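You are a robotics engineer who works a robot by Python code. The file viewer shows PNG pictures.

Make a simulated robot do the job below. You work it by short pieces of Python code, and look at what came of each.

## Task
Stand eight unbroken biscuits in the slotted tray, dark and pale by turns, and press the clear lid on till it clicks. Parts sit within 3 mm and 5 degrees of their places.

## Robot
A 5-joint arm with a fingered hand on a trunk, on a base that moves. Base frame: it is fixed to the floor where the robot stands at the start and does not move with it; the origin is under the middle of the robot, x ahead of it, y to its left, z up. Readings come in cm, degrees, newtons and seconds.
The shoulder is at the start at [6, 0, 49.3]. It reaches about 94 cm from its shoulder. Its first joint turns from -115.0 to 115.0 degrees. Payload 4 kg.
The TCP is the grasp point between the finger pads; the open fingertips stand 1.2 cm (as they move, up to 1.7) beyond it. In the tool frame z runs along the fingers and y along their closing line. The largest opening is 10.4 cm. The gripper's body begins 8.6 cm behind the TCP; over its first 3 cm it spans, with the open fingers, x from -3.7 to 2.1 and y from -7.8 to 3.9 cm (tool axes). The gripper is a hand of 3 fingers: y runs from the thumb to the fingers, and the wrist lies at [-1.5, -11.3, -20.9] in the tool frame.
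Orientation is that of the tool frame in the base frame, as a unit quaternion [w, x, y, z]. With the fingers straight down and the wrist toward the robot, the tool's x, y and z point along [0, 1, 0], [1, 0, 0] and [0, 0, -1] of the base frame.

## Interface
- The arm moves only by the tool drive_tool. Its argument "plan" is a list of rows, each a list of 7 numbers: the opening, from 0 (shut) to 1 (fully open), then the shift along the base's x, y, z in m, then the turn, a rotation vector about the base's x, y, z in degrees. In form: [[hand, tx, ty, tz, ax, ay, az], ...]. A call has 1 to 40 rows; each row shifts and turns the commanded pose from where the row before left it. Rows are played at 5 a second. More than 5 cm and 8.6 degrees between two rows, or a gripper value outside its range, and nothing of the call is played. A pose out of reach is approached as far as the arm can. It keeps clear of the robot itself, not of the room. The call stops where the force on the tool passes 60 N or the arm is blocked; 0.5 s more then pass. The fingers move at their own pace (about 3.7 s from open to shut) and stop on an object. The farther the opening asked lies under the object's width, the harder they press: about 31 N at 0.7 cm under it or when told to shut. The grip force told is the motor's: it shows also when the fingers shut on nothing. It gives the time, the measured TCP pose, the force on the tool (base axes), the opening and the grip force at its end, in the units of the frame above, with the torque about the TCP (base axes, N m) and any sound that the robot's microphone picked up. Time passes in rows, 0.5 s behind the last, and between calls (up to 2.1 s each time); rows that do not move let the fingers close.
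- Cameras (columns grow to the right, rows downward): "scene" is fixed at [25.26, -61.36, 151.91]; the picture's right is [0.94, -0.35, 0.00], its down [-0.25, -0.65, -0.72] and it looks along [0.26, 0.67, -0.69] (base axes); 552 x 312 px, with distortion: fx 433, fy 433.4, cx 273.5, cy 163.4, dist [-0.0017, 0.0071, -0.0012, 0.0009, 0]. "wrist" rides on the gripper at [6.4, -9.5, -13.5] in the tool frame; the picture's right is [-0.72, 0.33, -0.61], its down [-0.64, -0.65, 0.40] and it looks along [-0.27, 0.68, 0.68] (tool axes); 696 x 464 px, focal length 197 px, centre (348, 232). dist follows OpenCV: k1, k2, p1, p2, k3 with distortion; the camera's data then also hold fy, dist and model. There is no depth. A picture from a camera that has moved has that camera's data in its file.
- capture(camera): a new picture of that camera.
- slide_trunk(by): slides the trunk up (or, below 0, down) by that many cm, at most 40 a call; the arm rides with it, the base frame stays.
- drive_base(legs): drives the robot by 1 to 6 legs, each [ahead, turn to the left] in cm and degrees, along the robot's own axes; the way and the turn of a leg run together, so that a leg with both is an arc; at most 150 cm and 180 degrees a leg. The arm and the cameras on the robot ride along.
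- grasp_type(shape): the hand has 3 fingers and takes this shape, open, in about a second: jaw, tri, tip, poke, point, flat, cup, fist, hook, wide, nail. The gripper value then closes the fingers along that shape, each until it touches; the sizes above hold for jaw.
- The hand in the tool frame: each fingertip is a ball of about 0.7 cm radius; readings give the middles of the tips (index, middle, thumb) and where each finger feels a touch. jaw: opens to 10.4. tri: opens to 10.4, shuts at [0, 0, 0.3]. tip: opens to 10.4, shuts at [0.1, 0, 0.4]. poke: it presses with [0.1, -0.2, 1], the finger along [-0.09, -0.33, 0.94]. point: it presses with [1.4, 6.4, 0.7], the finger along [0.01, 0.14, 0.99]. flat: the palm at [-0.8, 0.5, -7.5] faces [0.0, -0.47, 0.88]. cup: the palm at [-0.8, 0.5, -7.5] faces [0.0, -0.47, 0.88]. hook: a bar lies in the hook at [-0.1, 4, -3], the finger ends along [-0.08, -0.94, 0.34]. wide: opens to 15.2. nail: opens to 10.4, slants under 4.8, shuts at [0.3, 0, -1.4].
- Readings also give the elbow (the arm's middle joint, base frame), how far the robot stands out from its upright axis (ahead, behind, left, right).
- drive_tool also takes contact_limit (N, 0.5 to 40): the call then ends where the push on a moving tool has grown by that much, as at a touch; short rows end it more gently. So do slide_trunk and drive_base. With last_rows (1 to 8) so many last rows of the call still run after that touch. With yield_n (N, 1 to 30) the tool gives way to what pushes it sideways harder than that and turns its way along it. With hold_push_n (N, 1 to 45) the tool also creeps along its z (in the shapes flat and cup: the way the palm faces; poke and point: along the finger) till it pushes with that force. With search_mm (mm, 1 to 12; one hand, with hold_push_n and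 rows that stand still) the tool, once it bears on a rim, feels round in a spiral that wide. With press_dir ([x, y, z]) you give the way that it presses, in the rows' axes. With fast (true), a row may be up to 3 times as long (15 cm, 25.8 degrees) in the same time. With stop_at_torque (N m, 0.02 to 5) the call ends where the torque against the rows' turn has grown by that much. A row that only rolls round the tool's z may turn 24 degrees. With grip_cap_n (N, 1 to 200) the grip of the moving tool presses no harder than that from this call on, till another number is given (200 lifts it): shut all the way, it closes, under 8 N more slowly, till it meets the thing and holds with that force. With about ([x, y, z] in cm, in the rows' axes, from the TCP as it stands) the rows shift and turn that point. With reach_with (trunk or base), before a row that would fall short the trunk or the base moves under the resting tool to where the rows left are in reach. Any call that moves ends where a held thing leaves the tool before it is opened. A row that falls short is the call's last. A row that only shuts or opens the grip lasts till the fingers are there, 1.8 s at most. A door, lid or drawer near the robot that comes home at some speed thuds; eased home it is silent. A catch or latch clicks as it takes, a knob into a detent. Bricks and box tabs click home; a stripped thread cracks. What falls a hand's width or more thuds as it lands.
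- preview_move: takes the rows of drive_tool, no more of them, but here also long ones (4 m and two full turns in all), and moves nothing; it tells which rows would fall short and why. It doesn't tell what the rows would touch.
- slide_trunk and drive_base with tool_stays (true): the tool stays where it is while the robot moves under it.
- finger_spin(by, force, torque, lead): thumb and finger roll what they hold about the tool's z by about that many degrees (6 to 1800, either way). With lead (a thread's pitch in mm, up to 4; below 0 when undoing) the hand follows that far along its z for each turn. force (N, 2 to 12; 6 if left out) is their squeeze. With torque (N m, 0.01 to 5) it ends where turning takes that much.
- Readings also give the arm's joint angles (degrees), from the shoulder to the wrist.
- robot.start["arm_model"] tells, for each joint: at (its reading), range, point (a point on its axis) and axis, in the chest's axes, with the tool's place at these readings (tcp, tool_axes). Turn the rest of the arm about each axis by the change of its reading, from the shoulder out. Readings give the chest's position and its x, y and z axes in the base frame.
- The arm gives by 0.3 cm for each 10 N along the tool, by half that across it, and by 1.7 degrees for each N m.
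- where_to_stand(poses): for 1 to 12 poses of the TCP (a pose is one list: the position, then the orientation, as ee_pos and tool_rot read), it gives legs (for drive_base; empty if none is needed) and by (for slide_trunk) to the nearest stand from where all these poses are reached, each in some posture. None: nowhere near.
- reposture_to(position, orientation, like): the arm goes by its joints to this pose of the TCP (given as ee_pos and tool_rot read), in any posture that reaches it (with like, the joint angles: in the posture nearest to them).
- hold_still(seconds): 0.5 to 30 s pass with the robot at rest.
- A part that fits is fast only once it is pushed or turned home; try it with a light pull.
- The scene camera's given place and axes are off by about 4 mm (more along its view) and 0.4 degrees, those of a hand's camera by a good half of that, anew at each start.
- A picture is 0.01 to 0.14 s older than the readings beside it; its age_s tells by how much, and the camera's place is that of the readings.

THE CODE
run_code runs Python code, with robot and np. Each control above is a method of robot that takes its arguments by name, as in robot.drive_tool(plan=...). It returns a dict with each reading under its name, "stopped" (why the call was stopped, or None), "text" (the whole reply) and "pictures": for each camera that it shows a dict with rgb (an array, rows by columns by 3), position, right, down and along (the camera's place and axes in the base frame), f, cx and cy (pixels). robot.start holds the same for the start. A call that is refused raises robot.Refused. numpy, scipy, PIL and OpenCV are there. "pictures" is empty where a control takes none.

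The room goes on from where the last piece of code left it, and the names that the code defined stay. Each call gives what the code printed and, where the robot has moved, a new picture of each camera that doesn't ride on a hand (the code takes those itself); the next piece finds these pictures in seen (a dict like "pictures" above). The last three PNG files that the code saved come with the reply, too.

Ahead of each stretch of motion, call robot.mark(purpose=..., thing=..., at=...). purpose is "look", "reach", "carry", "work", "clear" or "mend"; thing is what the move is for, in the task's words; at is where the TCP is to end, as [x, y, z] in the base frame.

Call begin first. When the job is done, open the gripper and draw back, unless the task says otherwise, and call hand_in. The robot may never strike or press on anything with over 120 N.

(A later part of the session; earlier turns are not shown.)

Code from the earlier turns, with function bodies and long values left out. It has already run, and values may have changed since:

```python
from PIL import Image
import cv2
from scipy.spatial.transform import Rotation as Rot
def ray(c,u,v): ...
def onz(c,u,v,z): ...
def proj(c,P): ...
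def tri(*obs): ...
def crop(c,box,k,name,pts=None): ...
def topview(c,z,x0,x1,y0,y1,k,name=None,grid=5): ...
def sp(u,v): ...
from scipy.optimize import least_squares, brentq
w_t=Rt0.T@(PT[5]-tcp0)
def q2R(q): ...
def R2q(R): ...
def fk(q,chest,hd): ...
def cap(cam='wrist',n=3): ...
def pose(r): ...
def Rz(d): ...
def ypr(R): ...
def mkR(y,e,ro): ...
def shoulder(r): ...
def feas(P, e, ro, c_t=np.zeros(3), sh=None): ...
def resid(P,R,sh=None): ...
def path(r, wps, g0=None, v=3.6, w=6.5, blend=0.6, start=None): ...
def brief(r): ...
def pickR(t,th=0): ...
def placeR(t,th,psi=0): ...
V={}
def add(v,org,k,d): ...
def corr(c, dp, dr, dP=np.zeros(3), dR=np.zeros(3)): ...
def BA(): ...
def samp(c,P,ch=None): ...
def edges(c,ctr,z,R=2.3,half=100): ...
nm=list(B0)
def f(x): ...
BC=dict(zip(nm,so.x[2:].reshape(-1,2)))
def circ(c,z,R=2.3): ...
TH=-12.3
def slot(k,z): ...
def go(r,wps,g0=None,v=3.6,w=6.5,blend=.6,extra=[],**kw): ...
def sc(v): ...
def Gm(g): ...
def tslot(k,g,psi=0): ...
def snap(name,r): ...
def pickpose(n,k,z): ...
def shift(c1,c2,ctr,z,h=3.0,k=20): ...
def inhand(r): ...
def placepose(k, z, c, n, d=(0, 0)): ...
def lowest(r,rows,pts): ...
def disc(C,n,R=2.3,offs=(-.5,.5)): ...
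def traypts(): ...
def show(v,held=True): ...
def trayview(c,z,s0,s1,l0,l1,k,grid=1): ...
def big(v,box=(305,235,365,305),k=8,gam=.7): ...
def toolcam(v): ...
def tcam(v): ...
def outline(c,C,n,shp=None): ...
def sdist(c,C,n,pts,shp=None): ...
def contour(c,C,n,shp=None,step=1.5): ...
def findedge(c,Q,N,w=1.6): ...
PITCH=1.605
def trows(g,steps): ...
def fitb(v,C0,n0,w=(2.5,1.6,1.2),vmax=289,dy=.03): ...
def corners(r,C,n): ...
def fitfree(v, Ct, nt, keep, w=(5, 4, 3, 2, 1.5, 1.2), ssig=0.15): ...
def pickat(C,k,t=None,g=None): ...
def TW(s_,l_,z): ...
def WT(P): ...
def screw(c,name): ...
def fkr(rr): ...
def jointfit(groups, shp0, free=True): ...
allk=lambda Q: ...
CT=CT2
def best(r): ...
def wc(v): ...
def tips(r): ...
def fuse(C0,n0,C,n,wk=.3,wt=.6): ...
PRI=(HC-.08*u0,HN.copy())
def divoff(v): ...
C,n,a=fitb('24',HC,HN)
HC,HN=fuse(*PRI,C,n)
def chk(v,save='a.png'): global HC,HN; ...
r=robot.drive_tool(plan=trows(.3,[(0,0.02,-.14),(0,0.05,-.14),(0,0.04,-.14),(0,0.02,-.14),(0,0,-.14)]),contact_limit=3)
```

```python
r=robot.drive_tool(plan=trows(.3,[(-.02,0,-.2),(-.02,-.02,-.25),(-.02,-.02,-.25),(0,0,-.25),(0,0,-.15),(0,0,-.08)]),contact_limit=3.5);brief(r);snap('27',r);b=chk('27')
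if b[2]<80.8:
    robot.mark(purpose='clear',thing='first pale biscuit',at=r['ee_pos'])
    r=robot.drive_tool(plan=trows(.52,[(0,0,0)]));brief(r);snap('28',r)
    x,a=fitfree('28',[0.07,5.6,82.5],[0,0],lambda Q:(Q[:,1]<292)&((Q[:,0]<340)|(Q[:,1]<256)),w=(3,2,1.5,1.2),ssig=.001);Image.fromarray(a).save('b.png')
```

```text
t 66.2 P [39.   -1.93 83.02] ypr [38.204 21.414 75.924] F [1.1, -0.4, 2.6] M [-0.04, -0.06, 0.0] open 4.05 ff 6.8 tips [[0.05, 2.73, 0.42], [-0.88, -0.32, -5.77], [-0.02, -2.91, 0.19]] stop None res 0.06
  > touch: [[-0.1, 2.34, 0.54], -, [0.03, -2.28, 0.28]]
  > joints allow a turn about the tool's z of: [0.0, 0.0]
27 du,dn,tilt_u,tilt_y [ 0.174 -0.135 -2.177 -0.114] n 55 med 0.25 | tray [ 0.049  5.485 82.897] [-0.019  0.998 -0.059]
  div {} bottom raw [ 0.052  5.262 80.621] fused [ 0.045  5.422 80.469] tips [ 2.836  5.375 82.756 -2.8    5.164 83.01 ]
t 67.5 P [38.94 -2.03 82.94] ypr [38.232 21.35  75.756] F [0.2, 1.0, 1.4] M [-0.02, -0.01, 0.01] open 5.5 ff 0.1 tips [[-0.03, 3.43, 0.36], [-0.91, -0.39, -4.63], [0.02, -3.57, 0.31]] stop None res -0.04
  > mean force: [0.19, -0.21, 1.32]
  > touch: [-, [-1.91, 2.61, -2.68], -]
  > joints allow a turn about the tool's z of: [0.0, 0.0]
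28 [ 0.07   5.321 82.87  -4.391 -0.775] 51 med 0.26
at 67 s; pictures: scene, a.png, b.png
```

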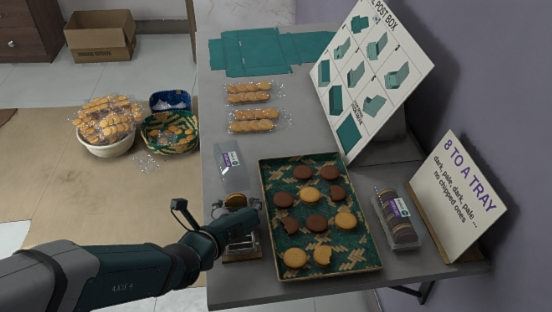

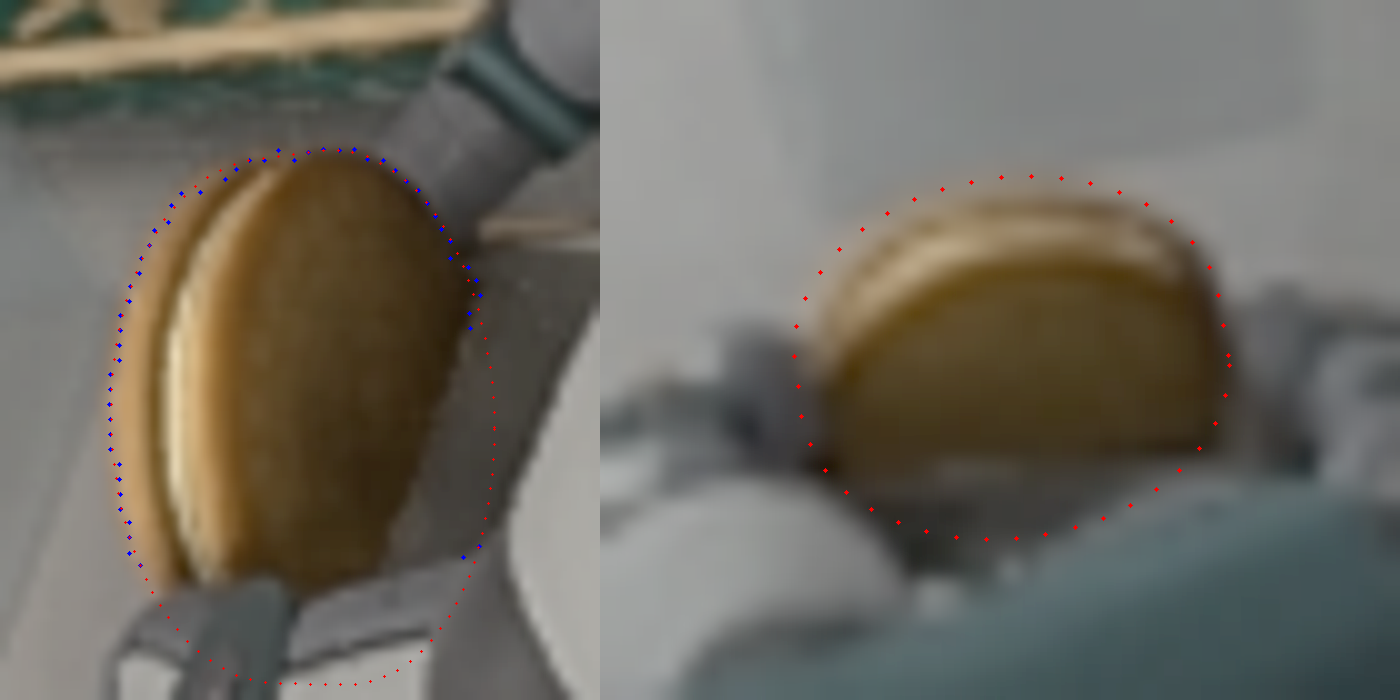

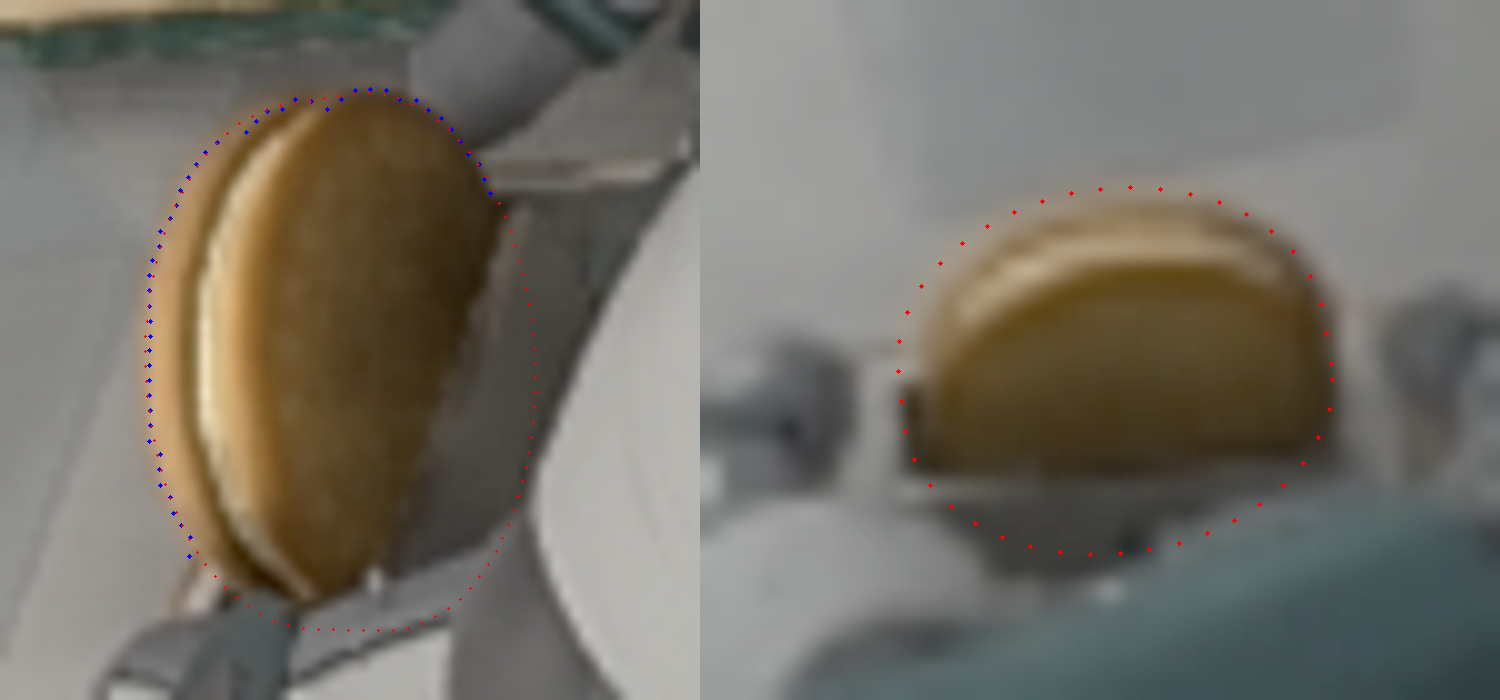

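```python
GA=[0]*8;PS=[2.3,1.5,0.5,0,0,0,-.5,-1]
TS=[tslot(k,GA[k],PS[k]) for k in range(8)];print(np.round(TS,1))
ORDER=['p1','d1','p2','d2','p3','d3','p4','d4'];ZMID=80.97
print({n_:WT(np.r_[BC[n_],0])[:2] for n_ in nm})
def handpts(g,held=None):
    h=max(g*10.4,4.1)/2+.75
    L=[((0,h,.4),.75),((0.3,h+.4,-.8),.85),((0.4,h+.9,-2.5),.9),((0,-h,.4),.9),((0,-h-.3,-1),1.1),((.3,-h-.3,-4),1.5),((.3,-3.5,-7),2.1),((-1.3,2.7,-3.2),.9),((-1.1,.8,-3.4),.85),((-1,1,-8),2.6),((-1.5,-7,-15.3),4.5),(tuple(CT+[.4,-.8,-.8]),2.0),(tuple(w_t),5.5)]
    if held is not None:L+=[(tuple(q),.55) for q in disc(held[0],held[1],R=1.9,offs=(0,))[::3]]
    return np.array([a for a,b in L]),np.array([b for a,b in L])
def boxd(X,lo,hi):return np.linalg.norm(np.maximum(0,np.maximum(np.array(lo)-X,X-np.array(hi))),axis=1)
def clear(r,rows,filled,held=None):
    P,R=best(r);out=[]
    for q in rows:
        P=P+np.array(q[1:4])*100;R=Rot.from_rotvec(q[4:],degrees=True).as_matrix()@R
        X,rad=handpts(q[0],held);X=WT(P+X@R.T)
        db=np.hypot(np.maximum(0,np.hypot(X[:,0],X[:,2]-82.55)-2.3),np.maximum(0,np.maximum(X[:,1]-6.2,(4.5-filled)*PITCH-.6-X[:,1])))
        out.append([(db-rad).min(),(boxd(X,[-2.8,-6.6,80],[2.8,6.6,82.1])-rad).min(),(boxd(X,[-3.6,10.3,80],[3.7,24.5,84.1])-rad).min(),(boxd(X,[6.3,-14.5,80],[26.2,18.7,82.0])-rad).min()])
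    print(np.array(out).T.round(1))
def plan_pick(r,k,g=.54,dy=0.0):
    n_=ORDER[k];P0,R0=best(r);_,e0,ro0=ypr(R0)
    C=np.array([BC[n_][0]+.03,BC[n_][1]-.07,81.3]);P,e,ro,R=pickat(C,k)
    uh=np.cross(R[:,1],[0,0,-1.]);P=P+R[:,1]*dy+uh*.08
    A=P0+Rz(TH)@np.array([0,-1.5,2.6]);M=(A+P)/2;M[2]=87.3
    return [(A,e0,ro0,.52),(M,(e0+e)/2,(ro0+ro)/2,g),(P+[0,0,3.2],e,ro,g),(P+[0,0,1.1],e,ro,g)],(P,e,ro)
wps,PK=plan_pick(r,1);rows=path(r,wps,v=2,w=7.5,start=best(r));clear(r,rows,1)
```

```text
[26.3 29.4 31.8 34.5 37.5 40.3 42.5 44.6]
{'p1': array([10.388, 13.853]), 'd1': array([10.258,  5.871]), 'p2': array([10.161, -9.254]), 'd2': array([16.107, 13.56 ]), 'p3': array([16.287,  6.443]), 'd3': array([16.125, -1.567]), 'p4': array([22.247, -1.8  ]), 'd4': array([22.146, 12.615])}
[[ 0.3  0.8  1.1  0.8  0.6  0.5  0.6  0.8  1.1  1.5  1.9  2.4  2.9  3.5  4.2  4.9  5.3  5.5  5.4  4.8  4.4]
 [ 0.6  1.7  2.3  2.4  2.3  2.3  2.4  2.4  2.6  2.7  2.6  2.5  2.6  3.   3.5  4.2  4.9  5.5  5.4  4.8  4.5]
 [ 4.4  5.1  5.5  5.6  5.5  5.5  5.6  5.7  5.8  5.9  5.9  5.8  5.8  5.8  5.7  5.6  5.5  5.3  4.9  4.6  4.5]
 [ 2.2  2.9  3.4  3.5  3.7  4.   4.3  4.7  5.   4.8  4.1  3.4  2.7  2.2  1.9  1.7  1.7  1.5  0.9 -0.  -0.5]]
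at 67 s; pictures: none, as the robot has not moved
```

```python
NAMES=['first pale biscuit','first dark biscuit','second pale biscuit','second dark biscuit','third pale biscuit','third dark biscuit','fourth pale biscuit','fourth dark biscuit']
def fitflat(v,Cw,z=81.03,w=(3,2,1.5,1.2),vmax=293):
    c=wc(v);x=np.array(Cw[:2],float);n=np.array([0,0,1.])
    for ww in w:
        Q,N=contour(c,np.r_[x,z],n);k=Q[:,1]<vmax;pts=findedge(c,Q[k],N[k],ww)
        so=least_squares(lambda x:sdist(c,np.r_[x,z],n,pts)/.3,x,loss='cauchy');x=so.x
    box=(300,225,370,305);a=big(v,box,10)
    for u_,v_ in pts:cv2.circle(a,(int((u_+.5-box[0])*10),int((v_+.5-box[1])*10)),2,(0,0,255),-1)
    for u_,v_ in contour(c,np.r_[x,z],n)[0]:cv2.circle(a,(int((u_+.5-box[0])*10),int((v_+.5-box[1])*10)),1,(255,0,0),-1)
    Image.fromarray(a).save('a.png')
    P_,R_=best(V[v]['r']);uh=np.cross(R_[:,1],[0,0,-1.]);m=tips(V[v]['r'])[[0,2]].mean(0)
    print('flat fit',x,'vs',Cw[:2],'n',len(pts),'| biscuit from tips: u %.2f y %.2f (map: u %.2f y %.2f), tips z'%((np.r_[x,z]-m)@uh,(np.r_[x,z]-m)@R_[:,1],(np.r_[Cw[:2],z]-m)@uh,(np.r_[Cw[:2],z]-m)@R_[:,1]),tips(V[v]['r'])[[0,2],2])
    return x
def reach(k,g=.54,dy=0.0):
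    global r,PK
    wps,PK=plan_pick(r,k,g,dy)
    robot.mark(purpose='reach',thing=NAMES[k],at=[float(a) for a in PK[0]])
    r=go(r,wps,g0=.52,v=2,w=7.5,extra=trows(g,[(0,0,-.4),(0,0,-.35),(0,0,-.2),(0,0,-.1)]));snap('a%d'%k,r)
    return fitflat('a%d'%k,BC[ORDER[k]]+[.03,-.07])
xb=reach(1)
```

```text
t 72.8 P [48.94 -3.12 81.68] ypr [ 36.682  44.135 -42.797] F [0.2, -0.1, 0.0] M [0.01, 0.0, 0.02] open 5.55 ff 0.0 tips [[-0.04, 3.49, 0.41], [-0.85, -0.25, -4.82], [0.02, -3.57, 0.31]] stop None res -0.17
  > touch: [[0.3, 3.77, 1.19], -, -]
  > joints allow a turn about the tool's z of: [0.0, 0.0]
flat fit [49.023 -3.404] vs [49.112 -3.435] n 66 | biscuit from tips: u -0.00 y -0.12 (map: u -0.10 y -0.11), tips z [81.288 81.347]
at 73 s; pictures: scene, a.png
```

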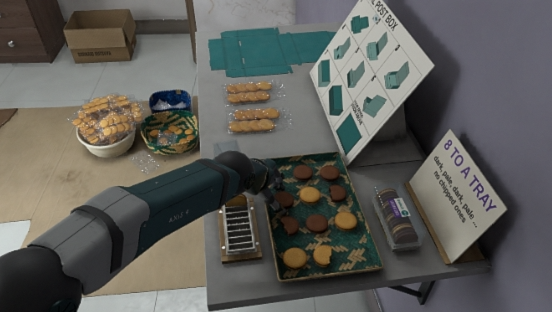

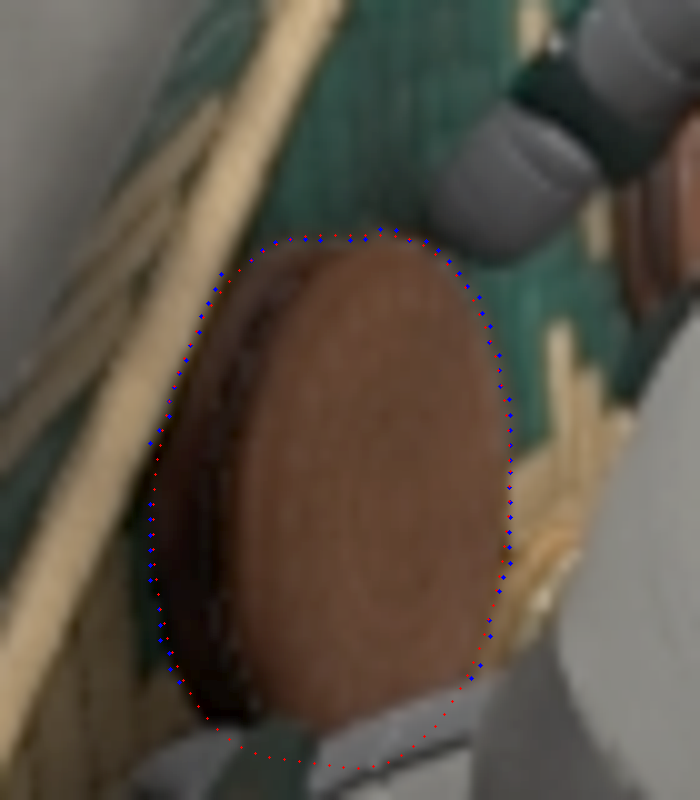

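```python
ZMID=81.02
def grip(k,du=-.05):
    global r,HC,HN,PRI
    r=robot.drive_tool(plan=trows(.3,[(0,0,0),(0,0,0)]),grip_cap_n=7);brief(r);snap('g%d'%k,r)
    HC,HN=inhand(r);HC=HC+du*np.cross([0,1,0],HN);PRI=(HC.copy(),HN.copy());print(PRI)
    C,n,a=fitb('g%d'%k,HC,HN);Image.fromarray(a).save('b.png')
    assert 3.85<r['opening']<4.5 and r['finger_force']>4.5
def plan_carry(k,d=(.07,-.1),z=84.7):
    P,e,ro,R=placepose(k,z,HC,HN,d=d);print('psi',-np.degrees(np.arcsin(R[2,1])))
    P0,R0=best(r);_,e0,ro0=ypr(R0)
    A=P0+[0,0,3.3];Bq=P+Rz(TH)@np.array([.3,-1.0,1.9]);M=(A+Bq)/2;M[2]=87.8
    if WT(P0)[1]>WT(P)[1]:M=M+Rz(TH)@np.array([1,-.3*(WT(P0)[1]-WT(P)[1]),0])
    return [(A,e0,ro0,.3),(M,(e0+e)/2,(ro0+ro)/2,.3),(Bq,e,ro,.3),(P+[0,0,.5],e,ro,.3)],P
def carry(k,**kw):
    global r
    wps,P=plan_carry(k,**kw);clear(r,path(r,wps,v=2,w=7.5,start=best(r)),k,(HC,HN))
    robot.mark(purpose='carry',thing=NAMES[k],at=[float(a) for a in P-[0,0,1.9]])
    r=go(r,wps,v=2,w=7.5,extra=trows(.3,[(0,0,-.25),(0,0,-.17),(0,0,-.08)]));snap('c%d'%k,r)
    b=chk('c%d'%k);print('slot at',(3.5-k)*PITCH,'error',b[1]-(3.5-k)*PITCH);return b
grip(1)
wps,P=plan_carry(1);clear(r,path(r,wps,v=2,w=7.5,start=best(r)),1,(HC,HN))
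```

```text
t 74.1 P [48.94 -3.13 81.68] ypr [ 36.682  44.135 -42.797] F [0.4, -0.2, 0.3] M [0.02, 0.0, 0.02] open 4.09 ff 6.6 tips [[0.02, 2.77, 0.36], [-0.9, -0.3, -5.38], [-0.07, -2.82, 0.24]] stop None res -0.18
  > mean force: [-0.14, -0.19, 0.2]
  > touch: [[0.0, 2.29, 0.49], -, [0.01, -2.33, 0.31]]
  > joints allow a turn about the tool's z of: [0.0, 0.0]
(array([ 0.09 , -0.005,  0.649]), array([0.487, 0.   , 0.873]))
g1 du,dn,tilt_u,tilt_y [ 0.08  -0.031 -1.098  0.093] n 63 med 0.24 | tray [10.206  5.982 81.051] [ 0.019 -0.001 -1.   ]
psi 0.6104610271870875
[[ 4.2  5.2  5.5  5.2  4.9  4.6  4.3  4.2  4.   3.8  3.5  3.   2.6  2.3  2.1  1.9  1.7  1.6  1.3  0.8  0.6]
 [ 4.4  5.1  5.2  5.1  4.9  4.6  4.2  3.9  3.7  3.6  3.6  3.5  3.1  2.8  2.5  2.3  2.2  2.1  1.6  1.   0.7]
 [ 4.4  4.7  5.3  5.2  5.2  5.2  5.4  5.6  6.   6.3  6.7  6.8  6.9  6.9  6.9  6.9  6.9  6.9  6.6  6.1  5.8]
 [-0.9  0.6  1.6  1.9  2.1  2.3  2.5  2.7  2.9  3.1  3.2  3.1  3.1  3.2  3.4  3.7  4.2  4.6  4.5  4.1  3.9]]
at 74 s; pictures: scene, b.png
```

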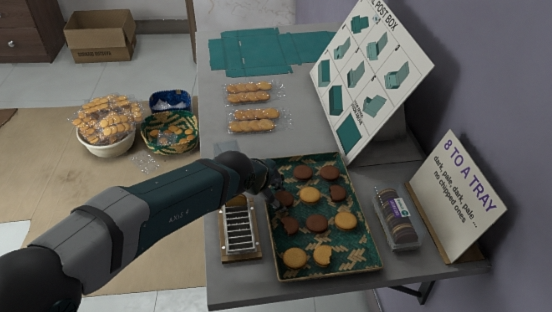

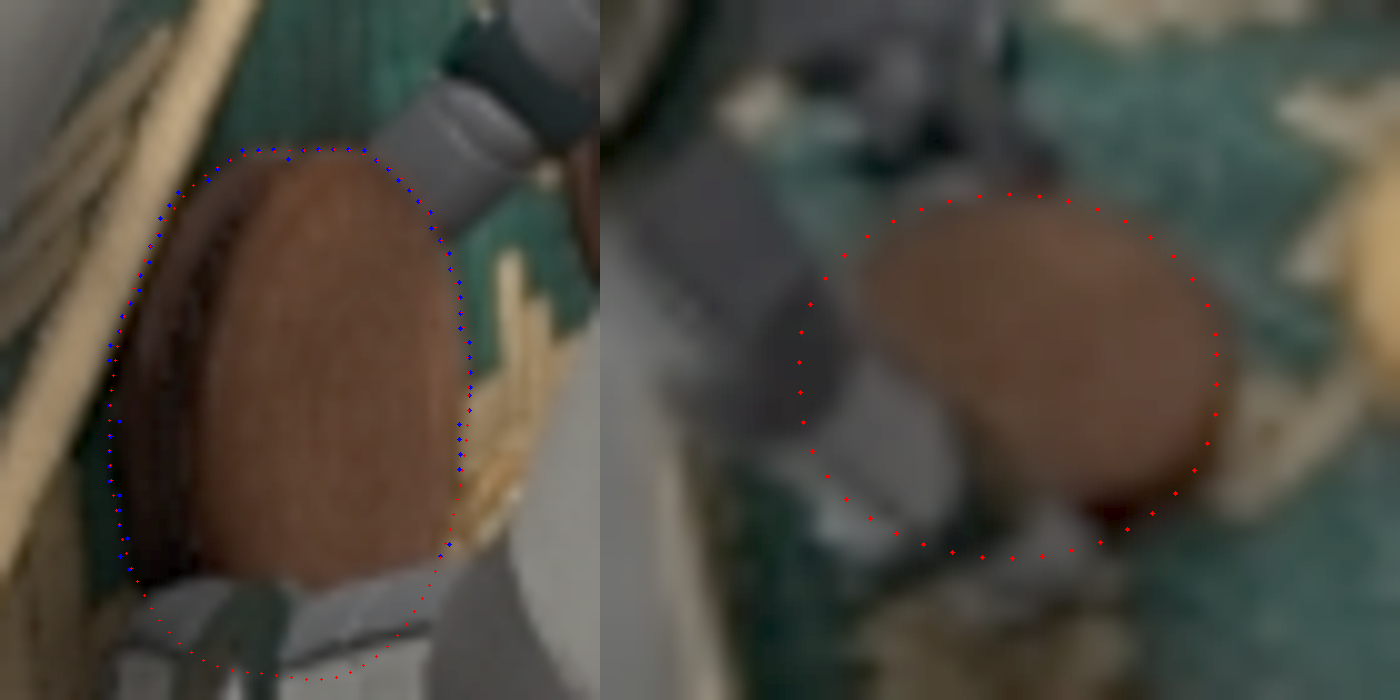

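```python
b=carry(1)
crop(wc('c1'),(280,200,460,360),7,'b.png',proj(wc('c1'),traypts()))
```

```text
psi 0.6104610271870875
[[ 4.2  5.2  5.5  5.2  4.9  4.6  4.3  4.2  4.   3.8  3.5  3.   2.6  2.3  2.1  1.9  1.7  1.6  1.3  0.8  0.6]
 [ 4.4  5.1  5.2  5.1  4.9  4.6  4.2  3.9  3.7  3.6  3.6  3.5  3.1  2.8  2.5  2.3  2.2  2.1  1.6  1.   0.7]
 [ 4.4  4.7  5.3  5.2  5.2  5.2  5.4  5.6  6.   6.3  6.7  6.8  6.9  6.9  6.9  6.9  6.9  6.9  6.6  6.1  5.8]
 [-0.9  0.6  1.6  1.9  2.1  2.3  2.5  2.7  2.9  3.1  3.2  3.1  3.1  3.2  3.4  3.7  4.2  4.6  4.5  4.1  3.9]]
t 79.3 P [38.61 -3.58 84.82] ypr [37.256 23.424 72.015] F [0.2, -0.4, -0.6] M [0.0, -0.02, 0.05] open 4.01 ff 7.1 tips [[0.02, 2.77, 0.36], [-0.92, -0.23, -5.89], [0.19, -2.75, 0.27]] stop None res -0.09
  > touch: [[-0.04, 2.33, 0.36], -, [0.04, -2.3, 0.25]]
  > joints allow a turn about the tool's z of: [0.0, 0.0]
c1 du,dn,tilt_u,tilt_y [0.047 0.052 0.177 0.564] n 65 med 0.20 | tray [ 0.121  4.022 84.693] [0.008 1.    0.001]
  div {5: (0.1, 0.28), 7: (0.05, 0.34)} bottom raw [ 0.121  3.925 82.413] fused [ 0.121  3.926 82.409] tips [ 2.852  3.59  84.691 -2.665  3.583 84.953]
slot at 4.0125 error -0.08628748094107097
at 79 s; pictures: scene, a.png, b.png
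```

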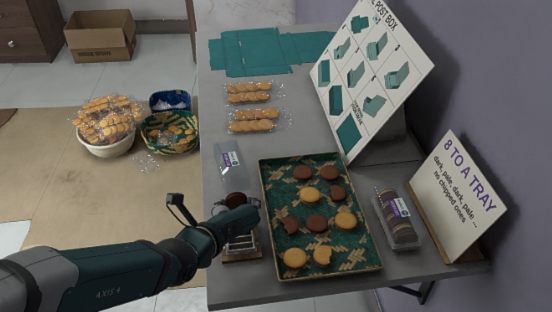

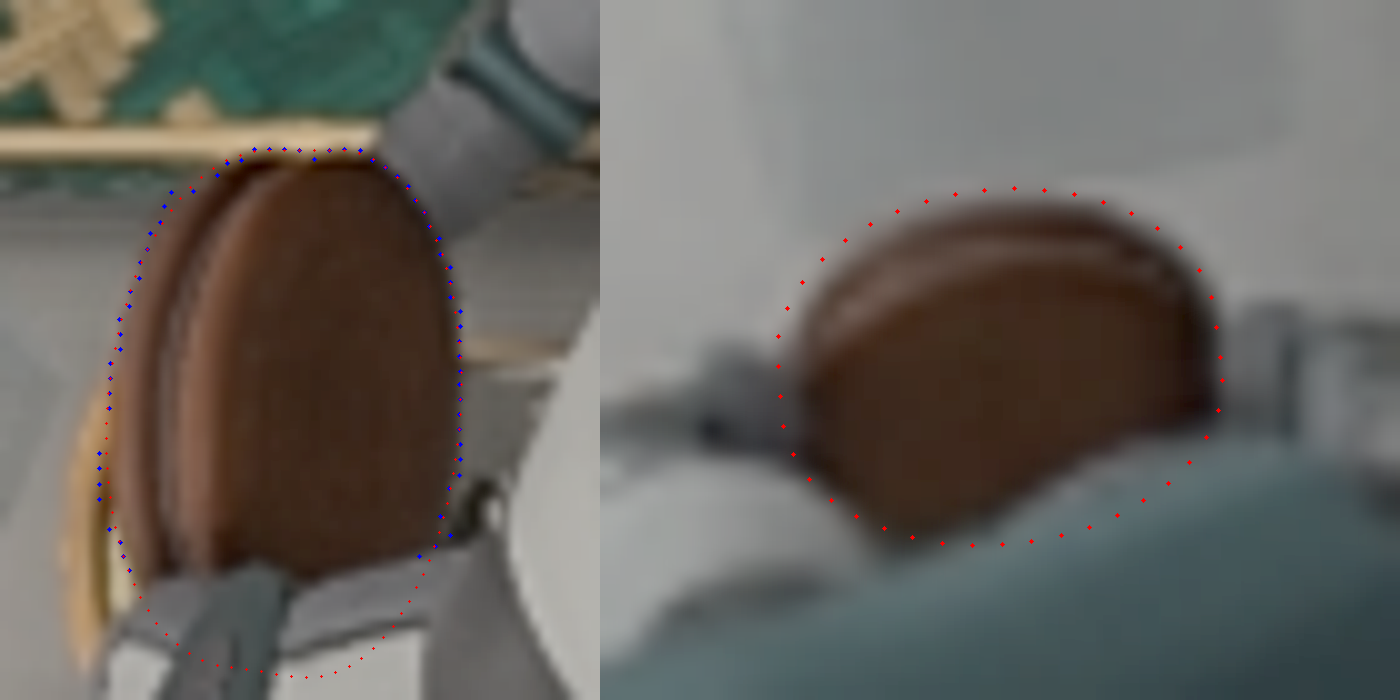

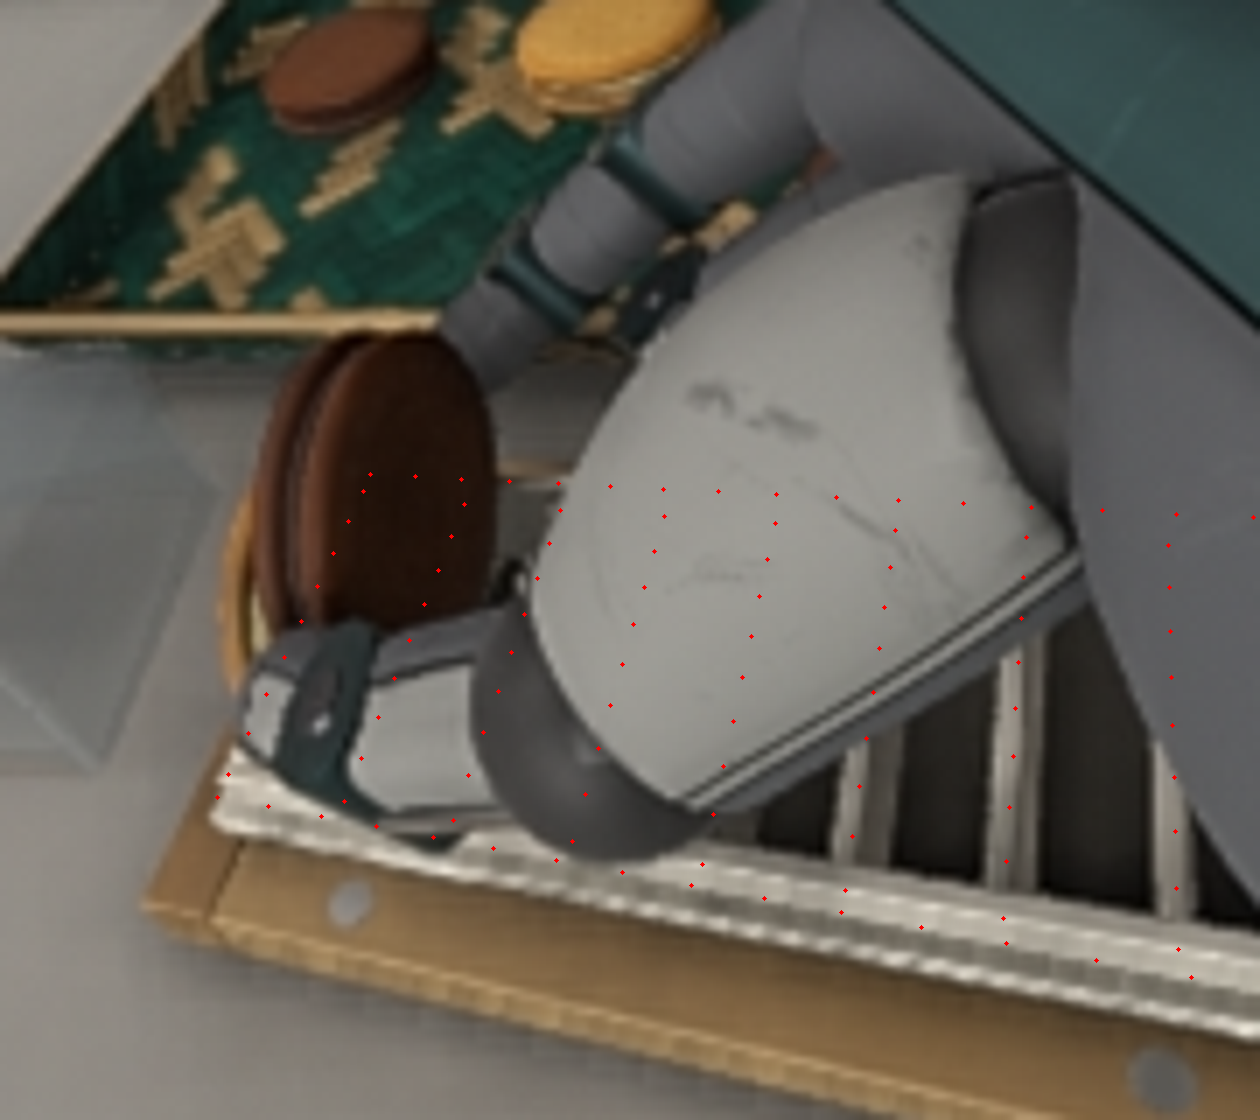

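```python
def insert(k,b,tgt=-.07):
    global r
    dl=(3.5-k)*PITCH+tgt-b[1];ds=.08-b[0]
    tz=WT(tips(r))[[0,2],2].min();tot=min(tz-82.8,b[2]-80.4);first=b[2]-82.1
    st=[(ds*.6,dl*.6,-first*.4),(ds*.4,dl*.4,-first*.6),(0,0,-.16),(0,0,-.16),(0,0,-.18)]
    rest=tot-first-.5;st+=[(0,0,-rest*f) for f in(.22,.25,.25,.18,.1)]
    r=robot.drive_tool(plan=trows(.3,st),contact_limit=3);brief(r);snap('i%d'%k,r)
    P_,R_=best(r);c=WT(P_+R_@HC);print('centre',c,'tips',WT(tips(r))[[0,2]].ravel())
    C,n,a=fitb('i%d'%k,HC,HN);Image.fromarray(a).save('a.png')
    return c[2]<83.05 and WT(P_+R_@C)[2]<83.3
def release(k):
    global r
    robot.mark(purpose='clear',thing=NAMES[k],at=r['ee_pos'])
    r=robot.drive_tool(plan=trows(.52,[(0,0,0)]));brief(r);snap('r%d'%k,r)
    crop(wc('r%d'%k),(230,200,420,360),6,'b.png')
if insert(1,b):release(1)
```

```text
t 81.7 P [38.57 -3.6  82.99] ypr [37.256 23.424 72.015] F [0.4, 0.7, 0.5] M [0.03, -0.02, 0.01] open 4.07 ff 7.6 tips [[0.02, 2.77, 0.36], [-0.92, -0.23, -5.89], [0.06, -2.82, 0.37]] stop None res -0.08
  > touch: [[0.03, 2.31, 0.39], -, [-0.1, -2.31, 0.36]]
  > joints allow a turn about the tool's z of: [0.0, 0.0]
centre [ 0.056  4.026 82.846] tips [ 2.787  3.69  82.85  -2.802  3.707 82.947]
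i1 du,dn,tilt_u,tilt_y [ 0.02  -0.065  0.246 -0.38 ] n 44 med 0.22 | tray [ 0.021  3.961 82.867] [-0.001  1.     0.005]
t 83.0 P [38.57 -3.6  83.  ] ypr [37.256 23.424 72.015] F [-0.2, 0.3, -0.2] M [0.03, 0.02, -0.03] open 5.44 ff 0.1 tips [[-0.04, 3.51, 0.41], [-0.84, -0.4, -4.77], [-0.02, -3.53, 0.2]] stop None res -0.08
  > mean force: [0.05, -0.1, 0.12]
  > joints allow a turn about the tool's z of: [0.0, 0.0]
at 83 s; pictures: scene, a.png, b.png
```

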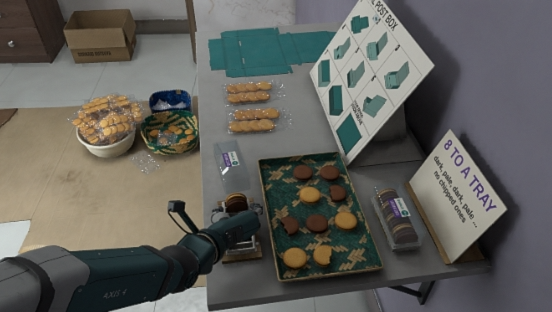

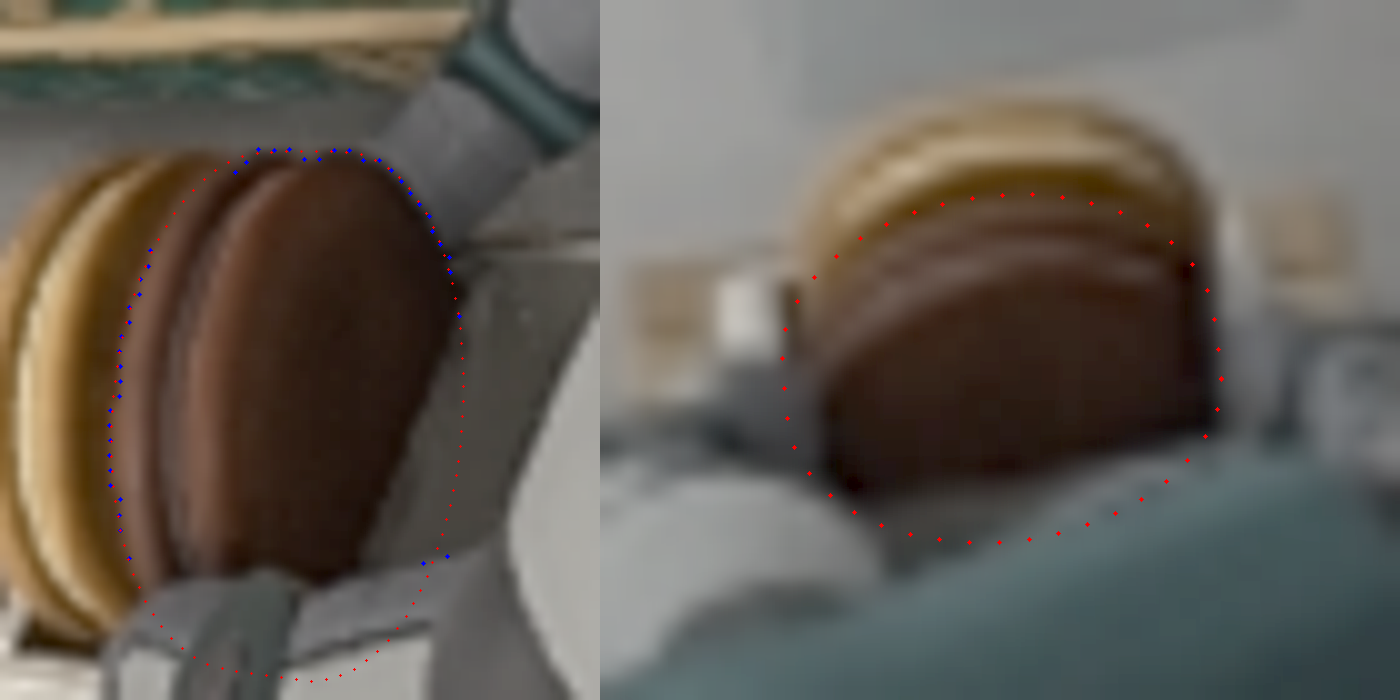

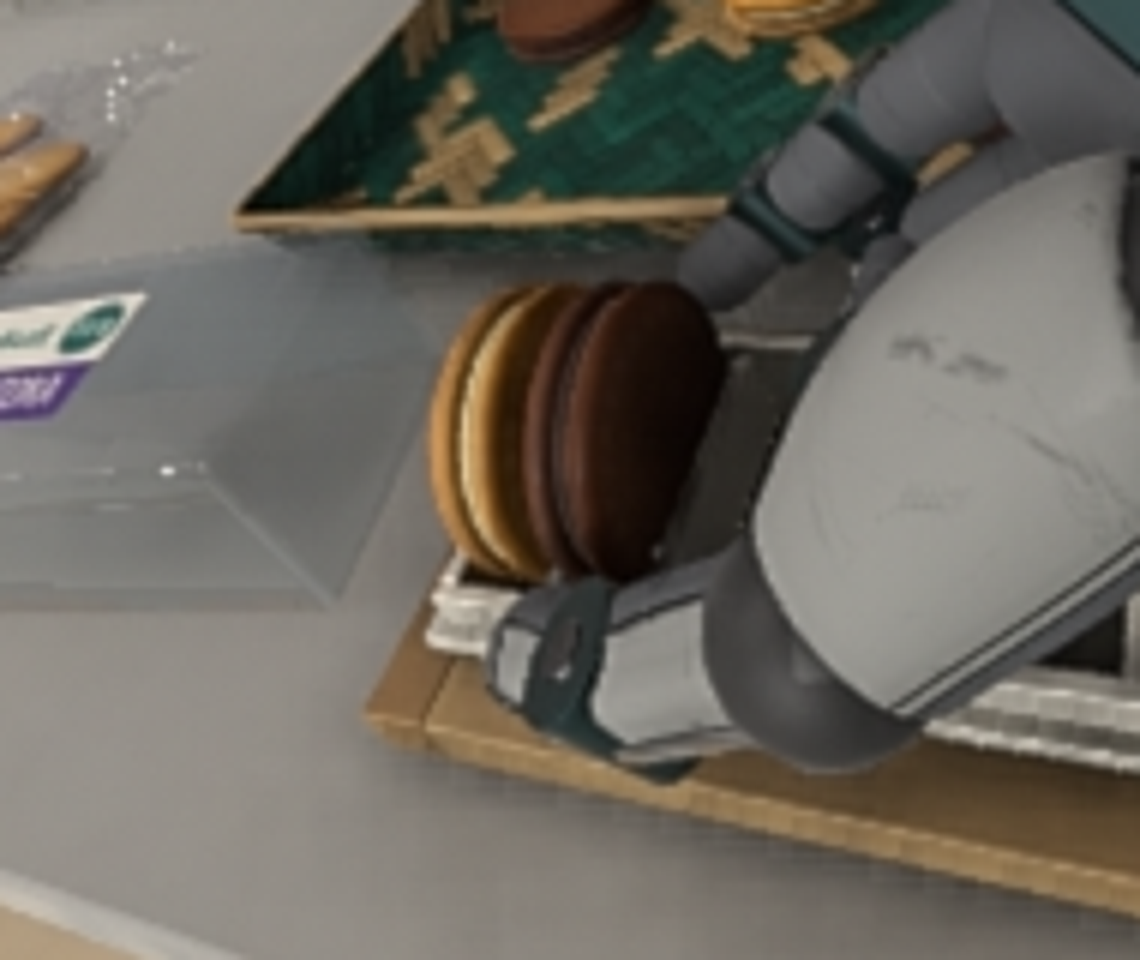

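```python
wps,PK=plan_pick(r,2,.52,.05);clear(r,path(r,wps,v=2,w=7.5,start=best(r)),2)
xb=reach(2,.52,.05)
```

```text
[[ 0.4  1.   1.6  2.1  2.8  3.7  4.7  5.7  6.8  7.9  8.6  9.1  9.4  9.7 10.  10.1 10.2 10.2 10.  10. ]
 [ 0.7  1.8  2.4  2.4  2.3  2.3  2.4  2.5  2.6  2.7  2.5  2.5  3.1  3.9  5.   6.1  7.   6.9  6.5  6.2]
 [ 6.1  6.9  7.8  8.7  9.3 10.  10.7 11.3 12.  12.6 13.1 13.5 13.8 14.1 14.3 14.6 14.9 15.  15.  15. ]
 [ 2.4  3.1  3.6  3.7  3.9  4.2  4.5  4.8  5.1  4.5  3.8  3.1  2.4  2.   1.8  1.7  1.5  0.9 -0.  -0.5]]
t 88.1 P [ 45.53 -18.05  81.63] ypr [ 26.91   42.745 -45.669] F [0.0, -0.1, 0.6] M [-0.04, 0.02, -0.02] open 5.35 ff 0.1 tips [[-0.07, 3.33, 0.36], [-0.86, -0.41, -4.74], [-0.02, -3.53, 0.2]] stop None res -0.23
  > joints allow a turn about the tool's z of: [0.0, 0.0]
flat fit [ 45.473 -18.263] vs [ 45.796 -18.192] n 53 | biscuit from tips: u 0.12 y -0.14 (map: u -0.13 y 0.08), tips z [81.399 81.504]
at 88 s; pictures: scene, a.png
```

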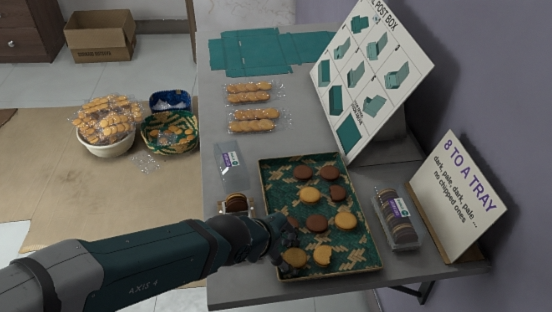

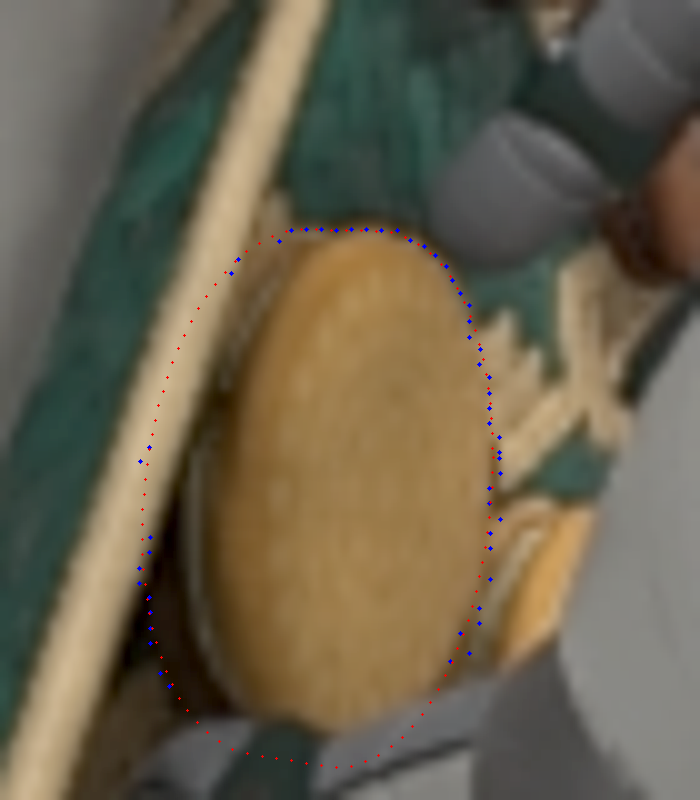

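```python
def grip(k,du=-.05,dz=0,lat=(0,0)):
    global r,HC,HN,PRI
    pre=trows(r['opening']/10.45,[(lat[0],lat[1],dz)]) if dz or lat!=(0,0) else []
    r=robot.drive_tool(plan=pre+trows(.3,[(0,0,0),(0,0,0)]),grip_cap_n=7);brief(r);snap('g%d'%k,r)
    HC,HN=inhand(r);HC=HC+du*np.cross([0,1,0],HN);PRI=(HC.copy(),HN.copy());print(PRI,'n-offset',HC@HN,'tips z',tips(r)[[0,2],2])
    C,n,a=fitb('g%d'%k,HC,HN);Image.fromarray(a).save('b.png')
    assert 3.85<r['opening']<4.5 and r['finger_force']>4.5
grip(2,du=-.03,dz=-.18)
wps,P=plan_carry(2);clear(r,path(r,wps,v=2,w=7.5,start=best(r)),2,(HC,HN))
```

```text
t 89.4 P [ 45.58 -17.93  81.62] ypr [ 26.958  42.59  -45.655] F [0.0, 1.1, 3.7] M [0.04, -0.01, 0.0] open 4.07 ff 6.8 tips [[0.01, 2.84, 0.33], [-0.9, -0.27, -5.45], [-0.09, -2.78, 0.36]] stop None res -0.18
  > mean force: [-0.04, 0.37, 2.71]
  > touch: [[0.15, 2.59, 0.61], -, [-0.02, -2.38, 0.34]]
  > joints allow a turn about the tool's z of: [0.0, 0.0]
(array([0.076, 0.049, 0.63 ]), array([ 0.527, -0.003,  0.85 ])) n-offset 0.5750911502161955 tips z [81.319 81.327]
g2 du,dn,tilt_u,tilt_y [ 0.15  -0.177 -0.133 -5.827] n 48 med 0.27 | tray [10.109 -9.138 81.197] [-0.026 -0.098 -0.995]
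psi 0.5391022140090689
[[10.3 10.5 10.6 10.5 10.4  9.8  9.2  8.6  8.1  7.5  6.9  6.3  5.6  4.8  4.   3.1  2.3  1.4  0.9  0.6]
 [ 5.5  5.5  5.5  5.1  4.7  4.4  3.8  3.4  3.3  3.4  3.4  3.1  2.7  2.5  2.3  2.2  2.1  1.7  1.   0.7]
 [15.6 15.6 15.5 15.3 15.  14.8 14.6 14.2 13.7 13.2 12.7 12.2 11.7 11.1 10.5  9.9  9.1  8.3  7.7  7.4]
 [-0.9  0.6  1.6  1.9  2.1  2.3  2.6  2.8  3.   3.3  3.3  3.3  3.4  3.6  4.   4.3  4.7  4.6  4.2  4. ]]
at 89 s; pictures: scene, b.png
```

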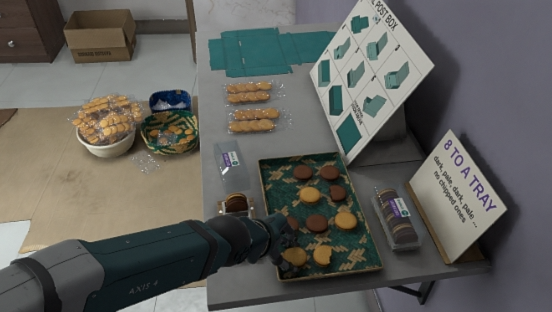

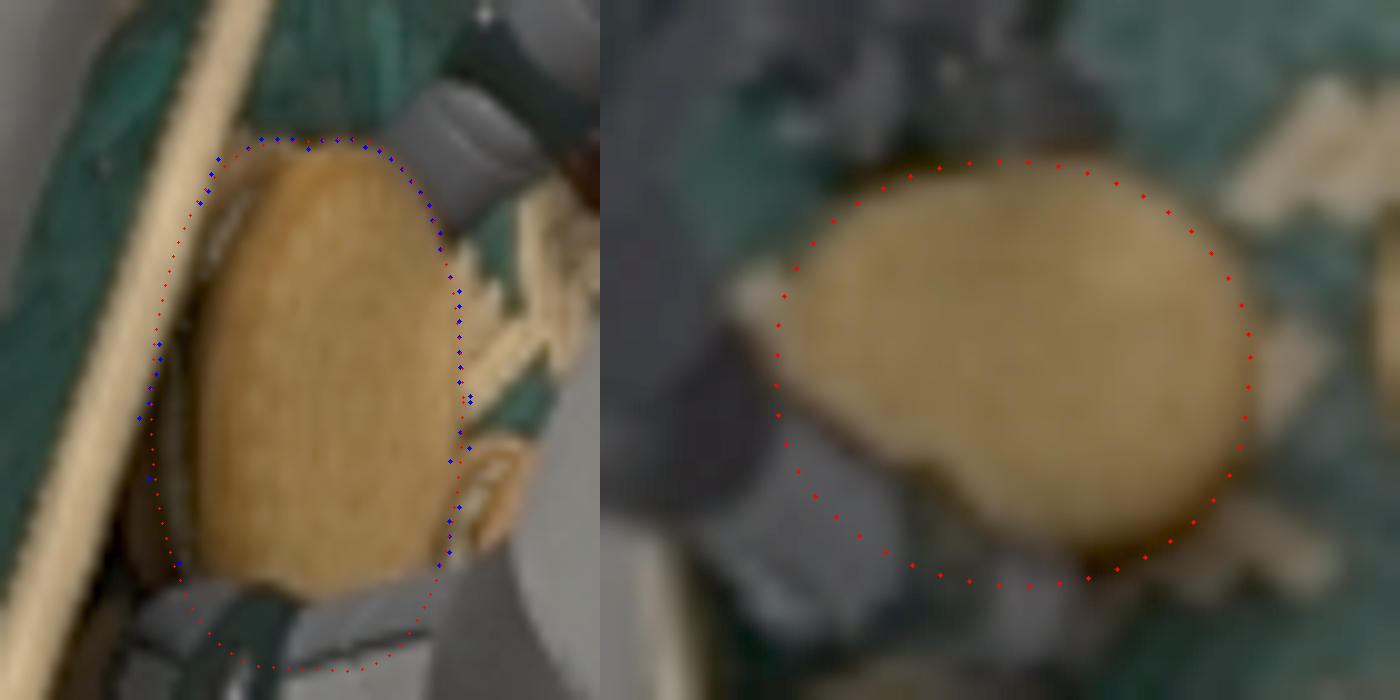

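```python
HC=HC+.04*HN;PRI=(HC.copy(),HN.copy())
b=carry(2)
crop(wc('c2'),(280,200,460,360),7,'b.png',proj(wc('c2'),traypts()))
```

```text
psi 0.46497472210794316
[[10.3 10.5 10.6 10.5 10.4  9.8  9.2  8.6  8.   7.5  6.9  6.3  5.6  4.8  4.   3.1  2.2  1.4  0.9  0.6]
 [ 5.5  5.5  5.4  5.   4.6  4.4  3.8  3.4  3.3  3.4  3.4  3.   2.7  2.5  2.3  2.2  2.1  1.7  1.   0.7]
 [15.6 15.6 15.5 15.3 15.  14.9 14.6 14.2 13.7 13.2 12.7 12.1 11.6 11.1 10.5  9.9  9.1  8.3  7.7  7.4]
 [-0.9  0.6  1.6  1.9  2.1  2.3  2.6  2.8  3.   3.2  3.3  3.3  3.4  3.6  4.   4.3  4.7  4.6  4.2  4. ]]
t 94.1 P [38.11 -5.17 84.92] ypr [36.134 25.315 69.859] F [-0.2, 0.2, 0.0] M [0.01, 0.01, 0.03] open 4.08 ff 7.1 tips [[0.01, 2.84, 0.33], [-0.91, -0.32, -5.82], [-0.09, -2.78, 0.36]] stop None res 0.17
  > touch: [[0.02, 2.29, 0.44], -, [0.03, -2.17, 0.31]]
  > joints allow a turn about the tool's z of: [0.0, 0.0]
c2 du,dn,tilt_u,tilt_y [ 0.149  0.017 -1.785  0.716] n 70 med 0.17 | tray [ 0.064  2.406 84.783] [ 0.011  0.999 -0.034]
  div {1: (-0.27, 0.42), 6: (0.07, 0.26), 7: (0.07, 0.3)} bottom raw [ 0.063  2.259 82.505] fused [ 0.063  2.318 82.438] tips [ 2.843  1.984 84.712 -2.778  1.968 84.662]
slot at 2.4074999999999998 error -0.08944322663760707
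at 94 s; pictures: scene, a.png, b.png
```

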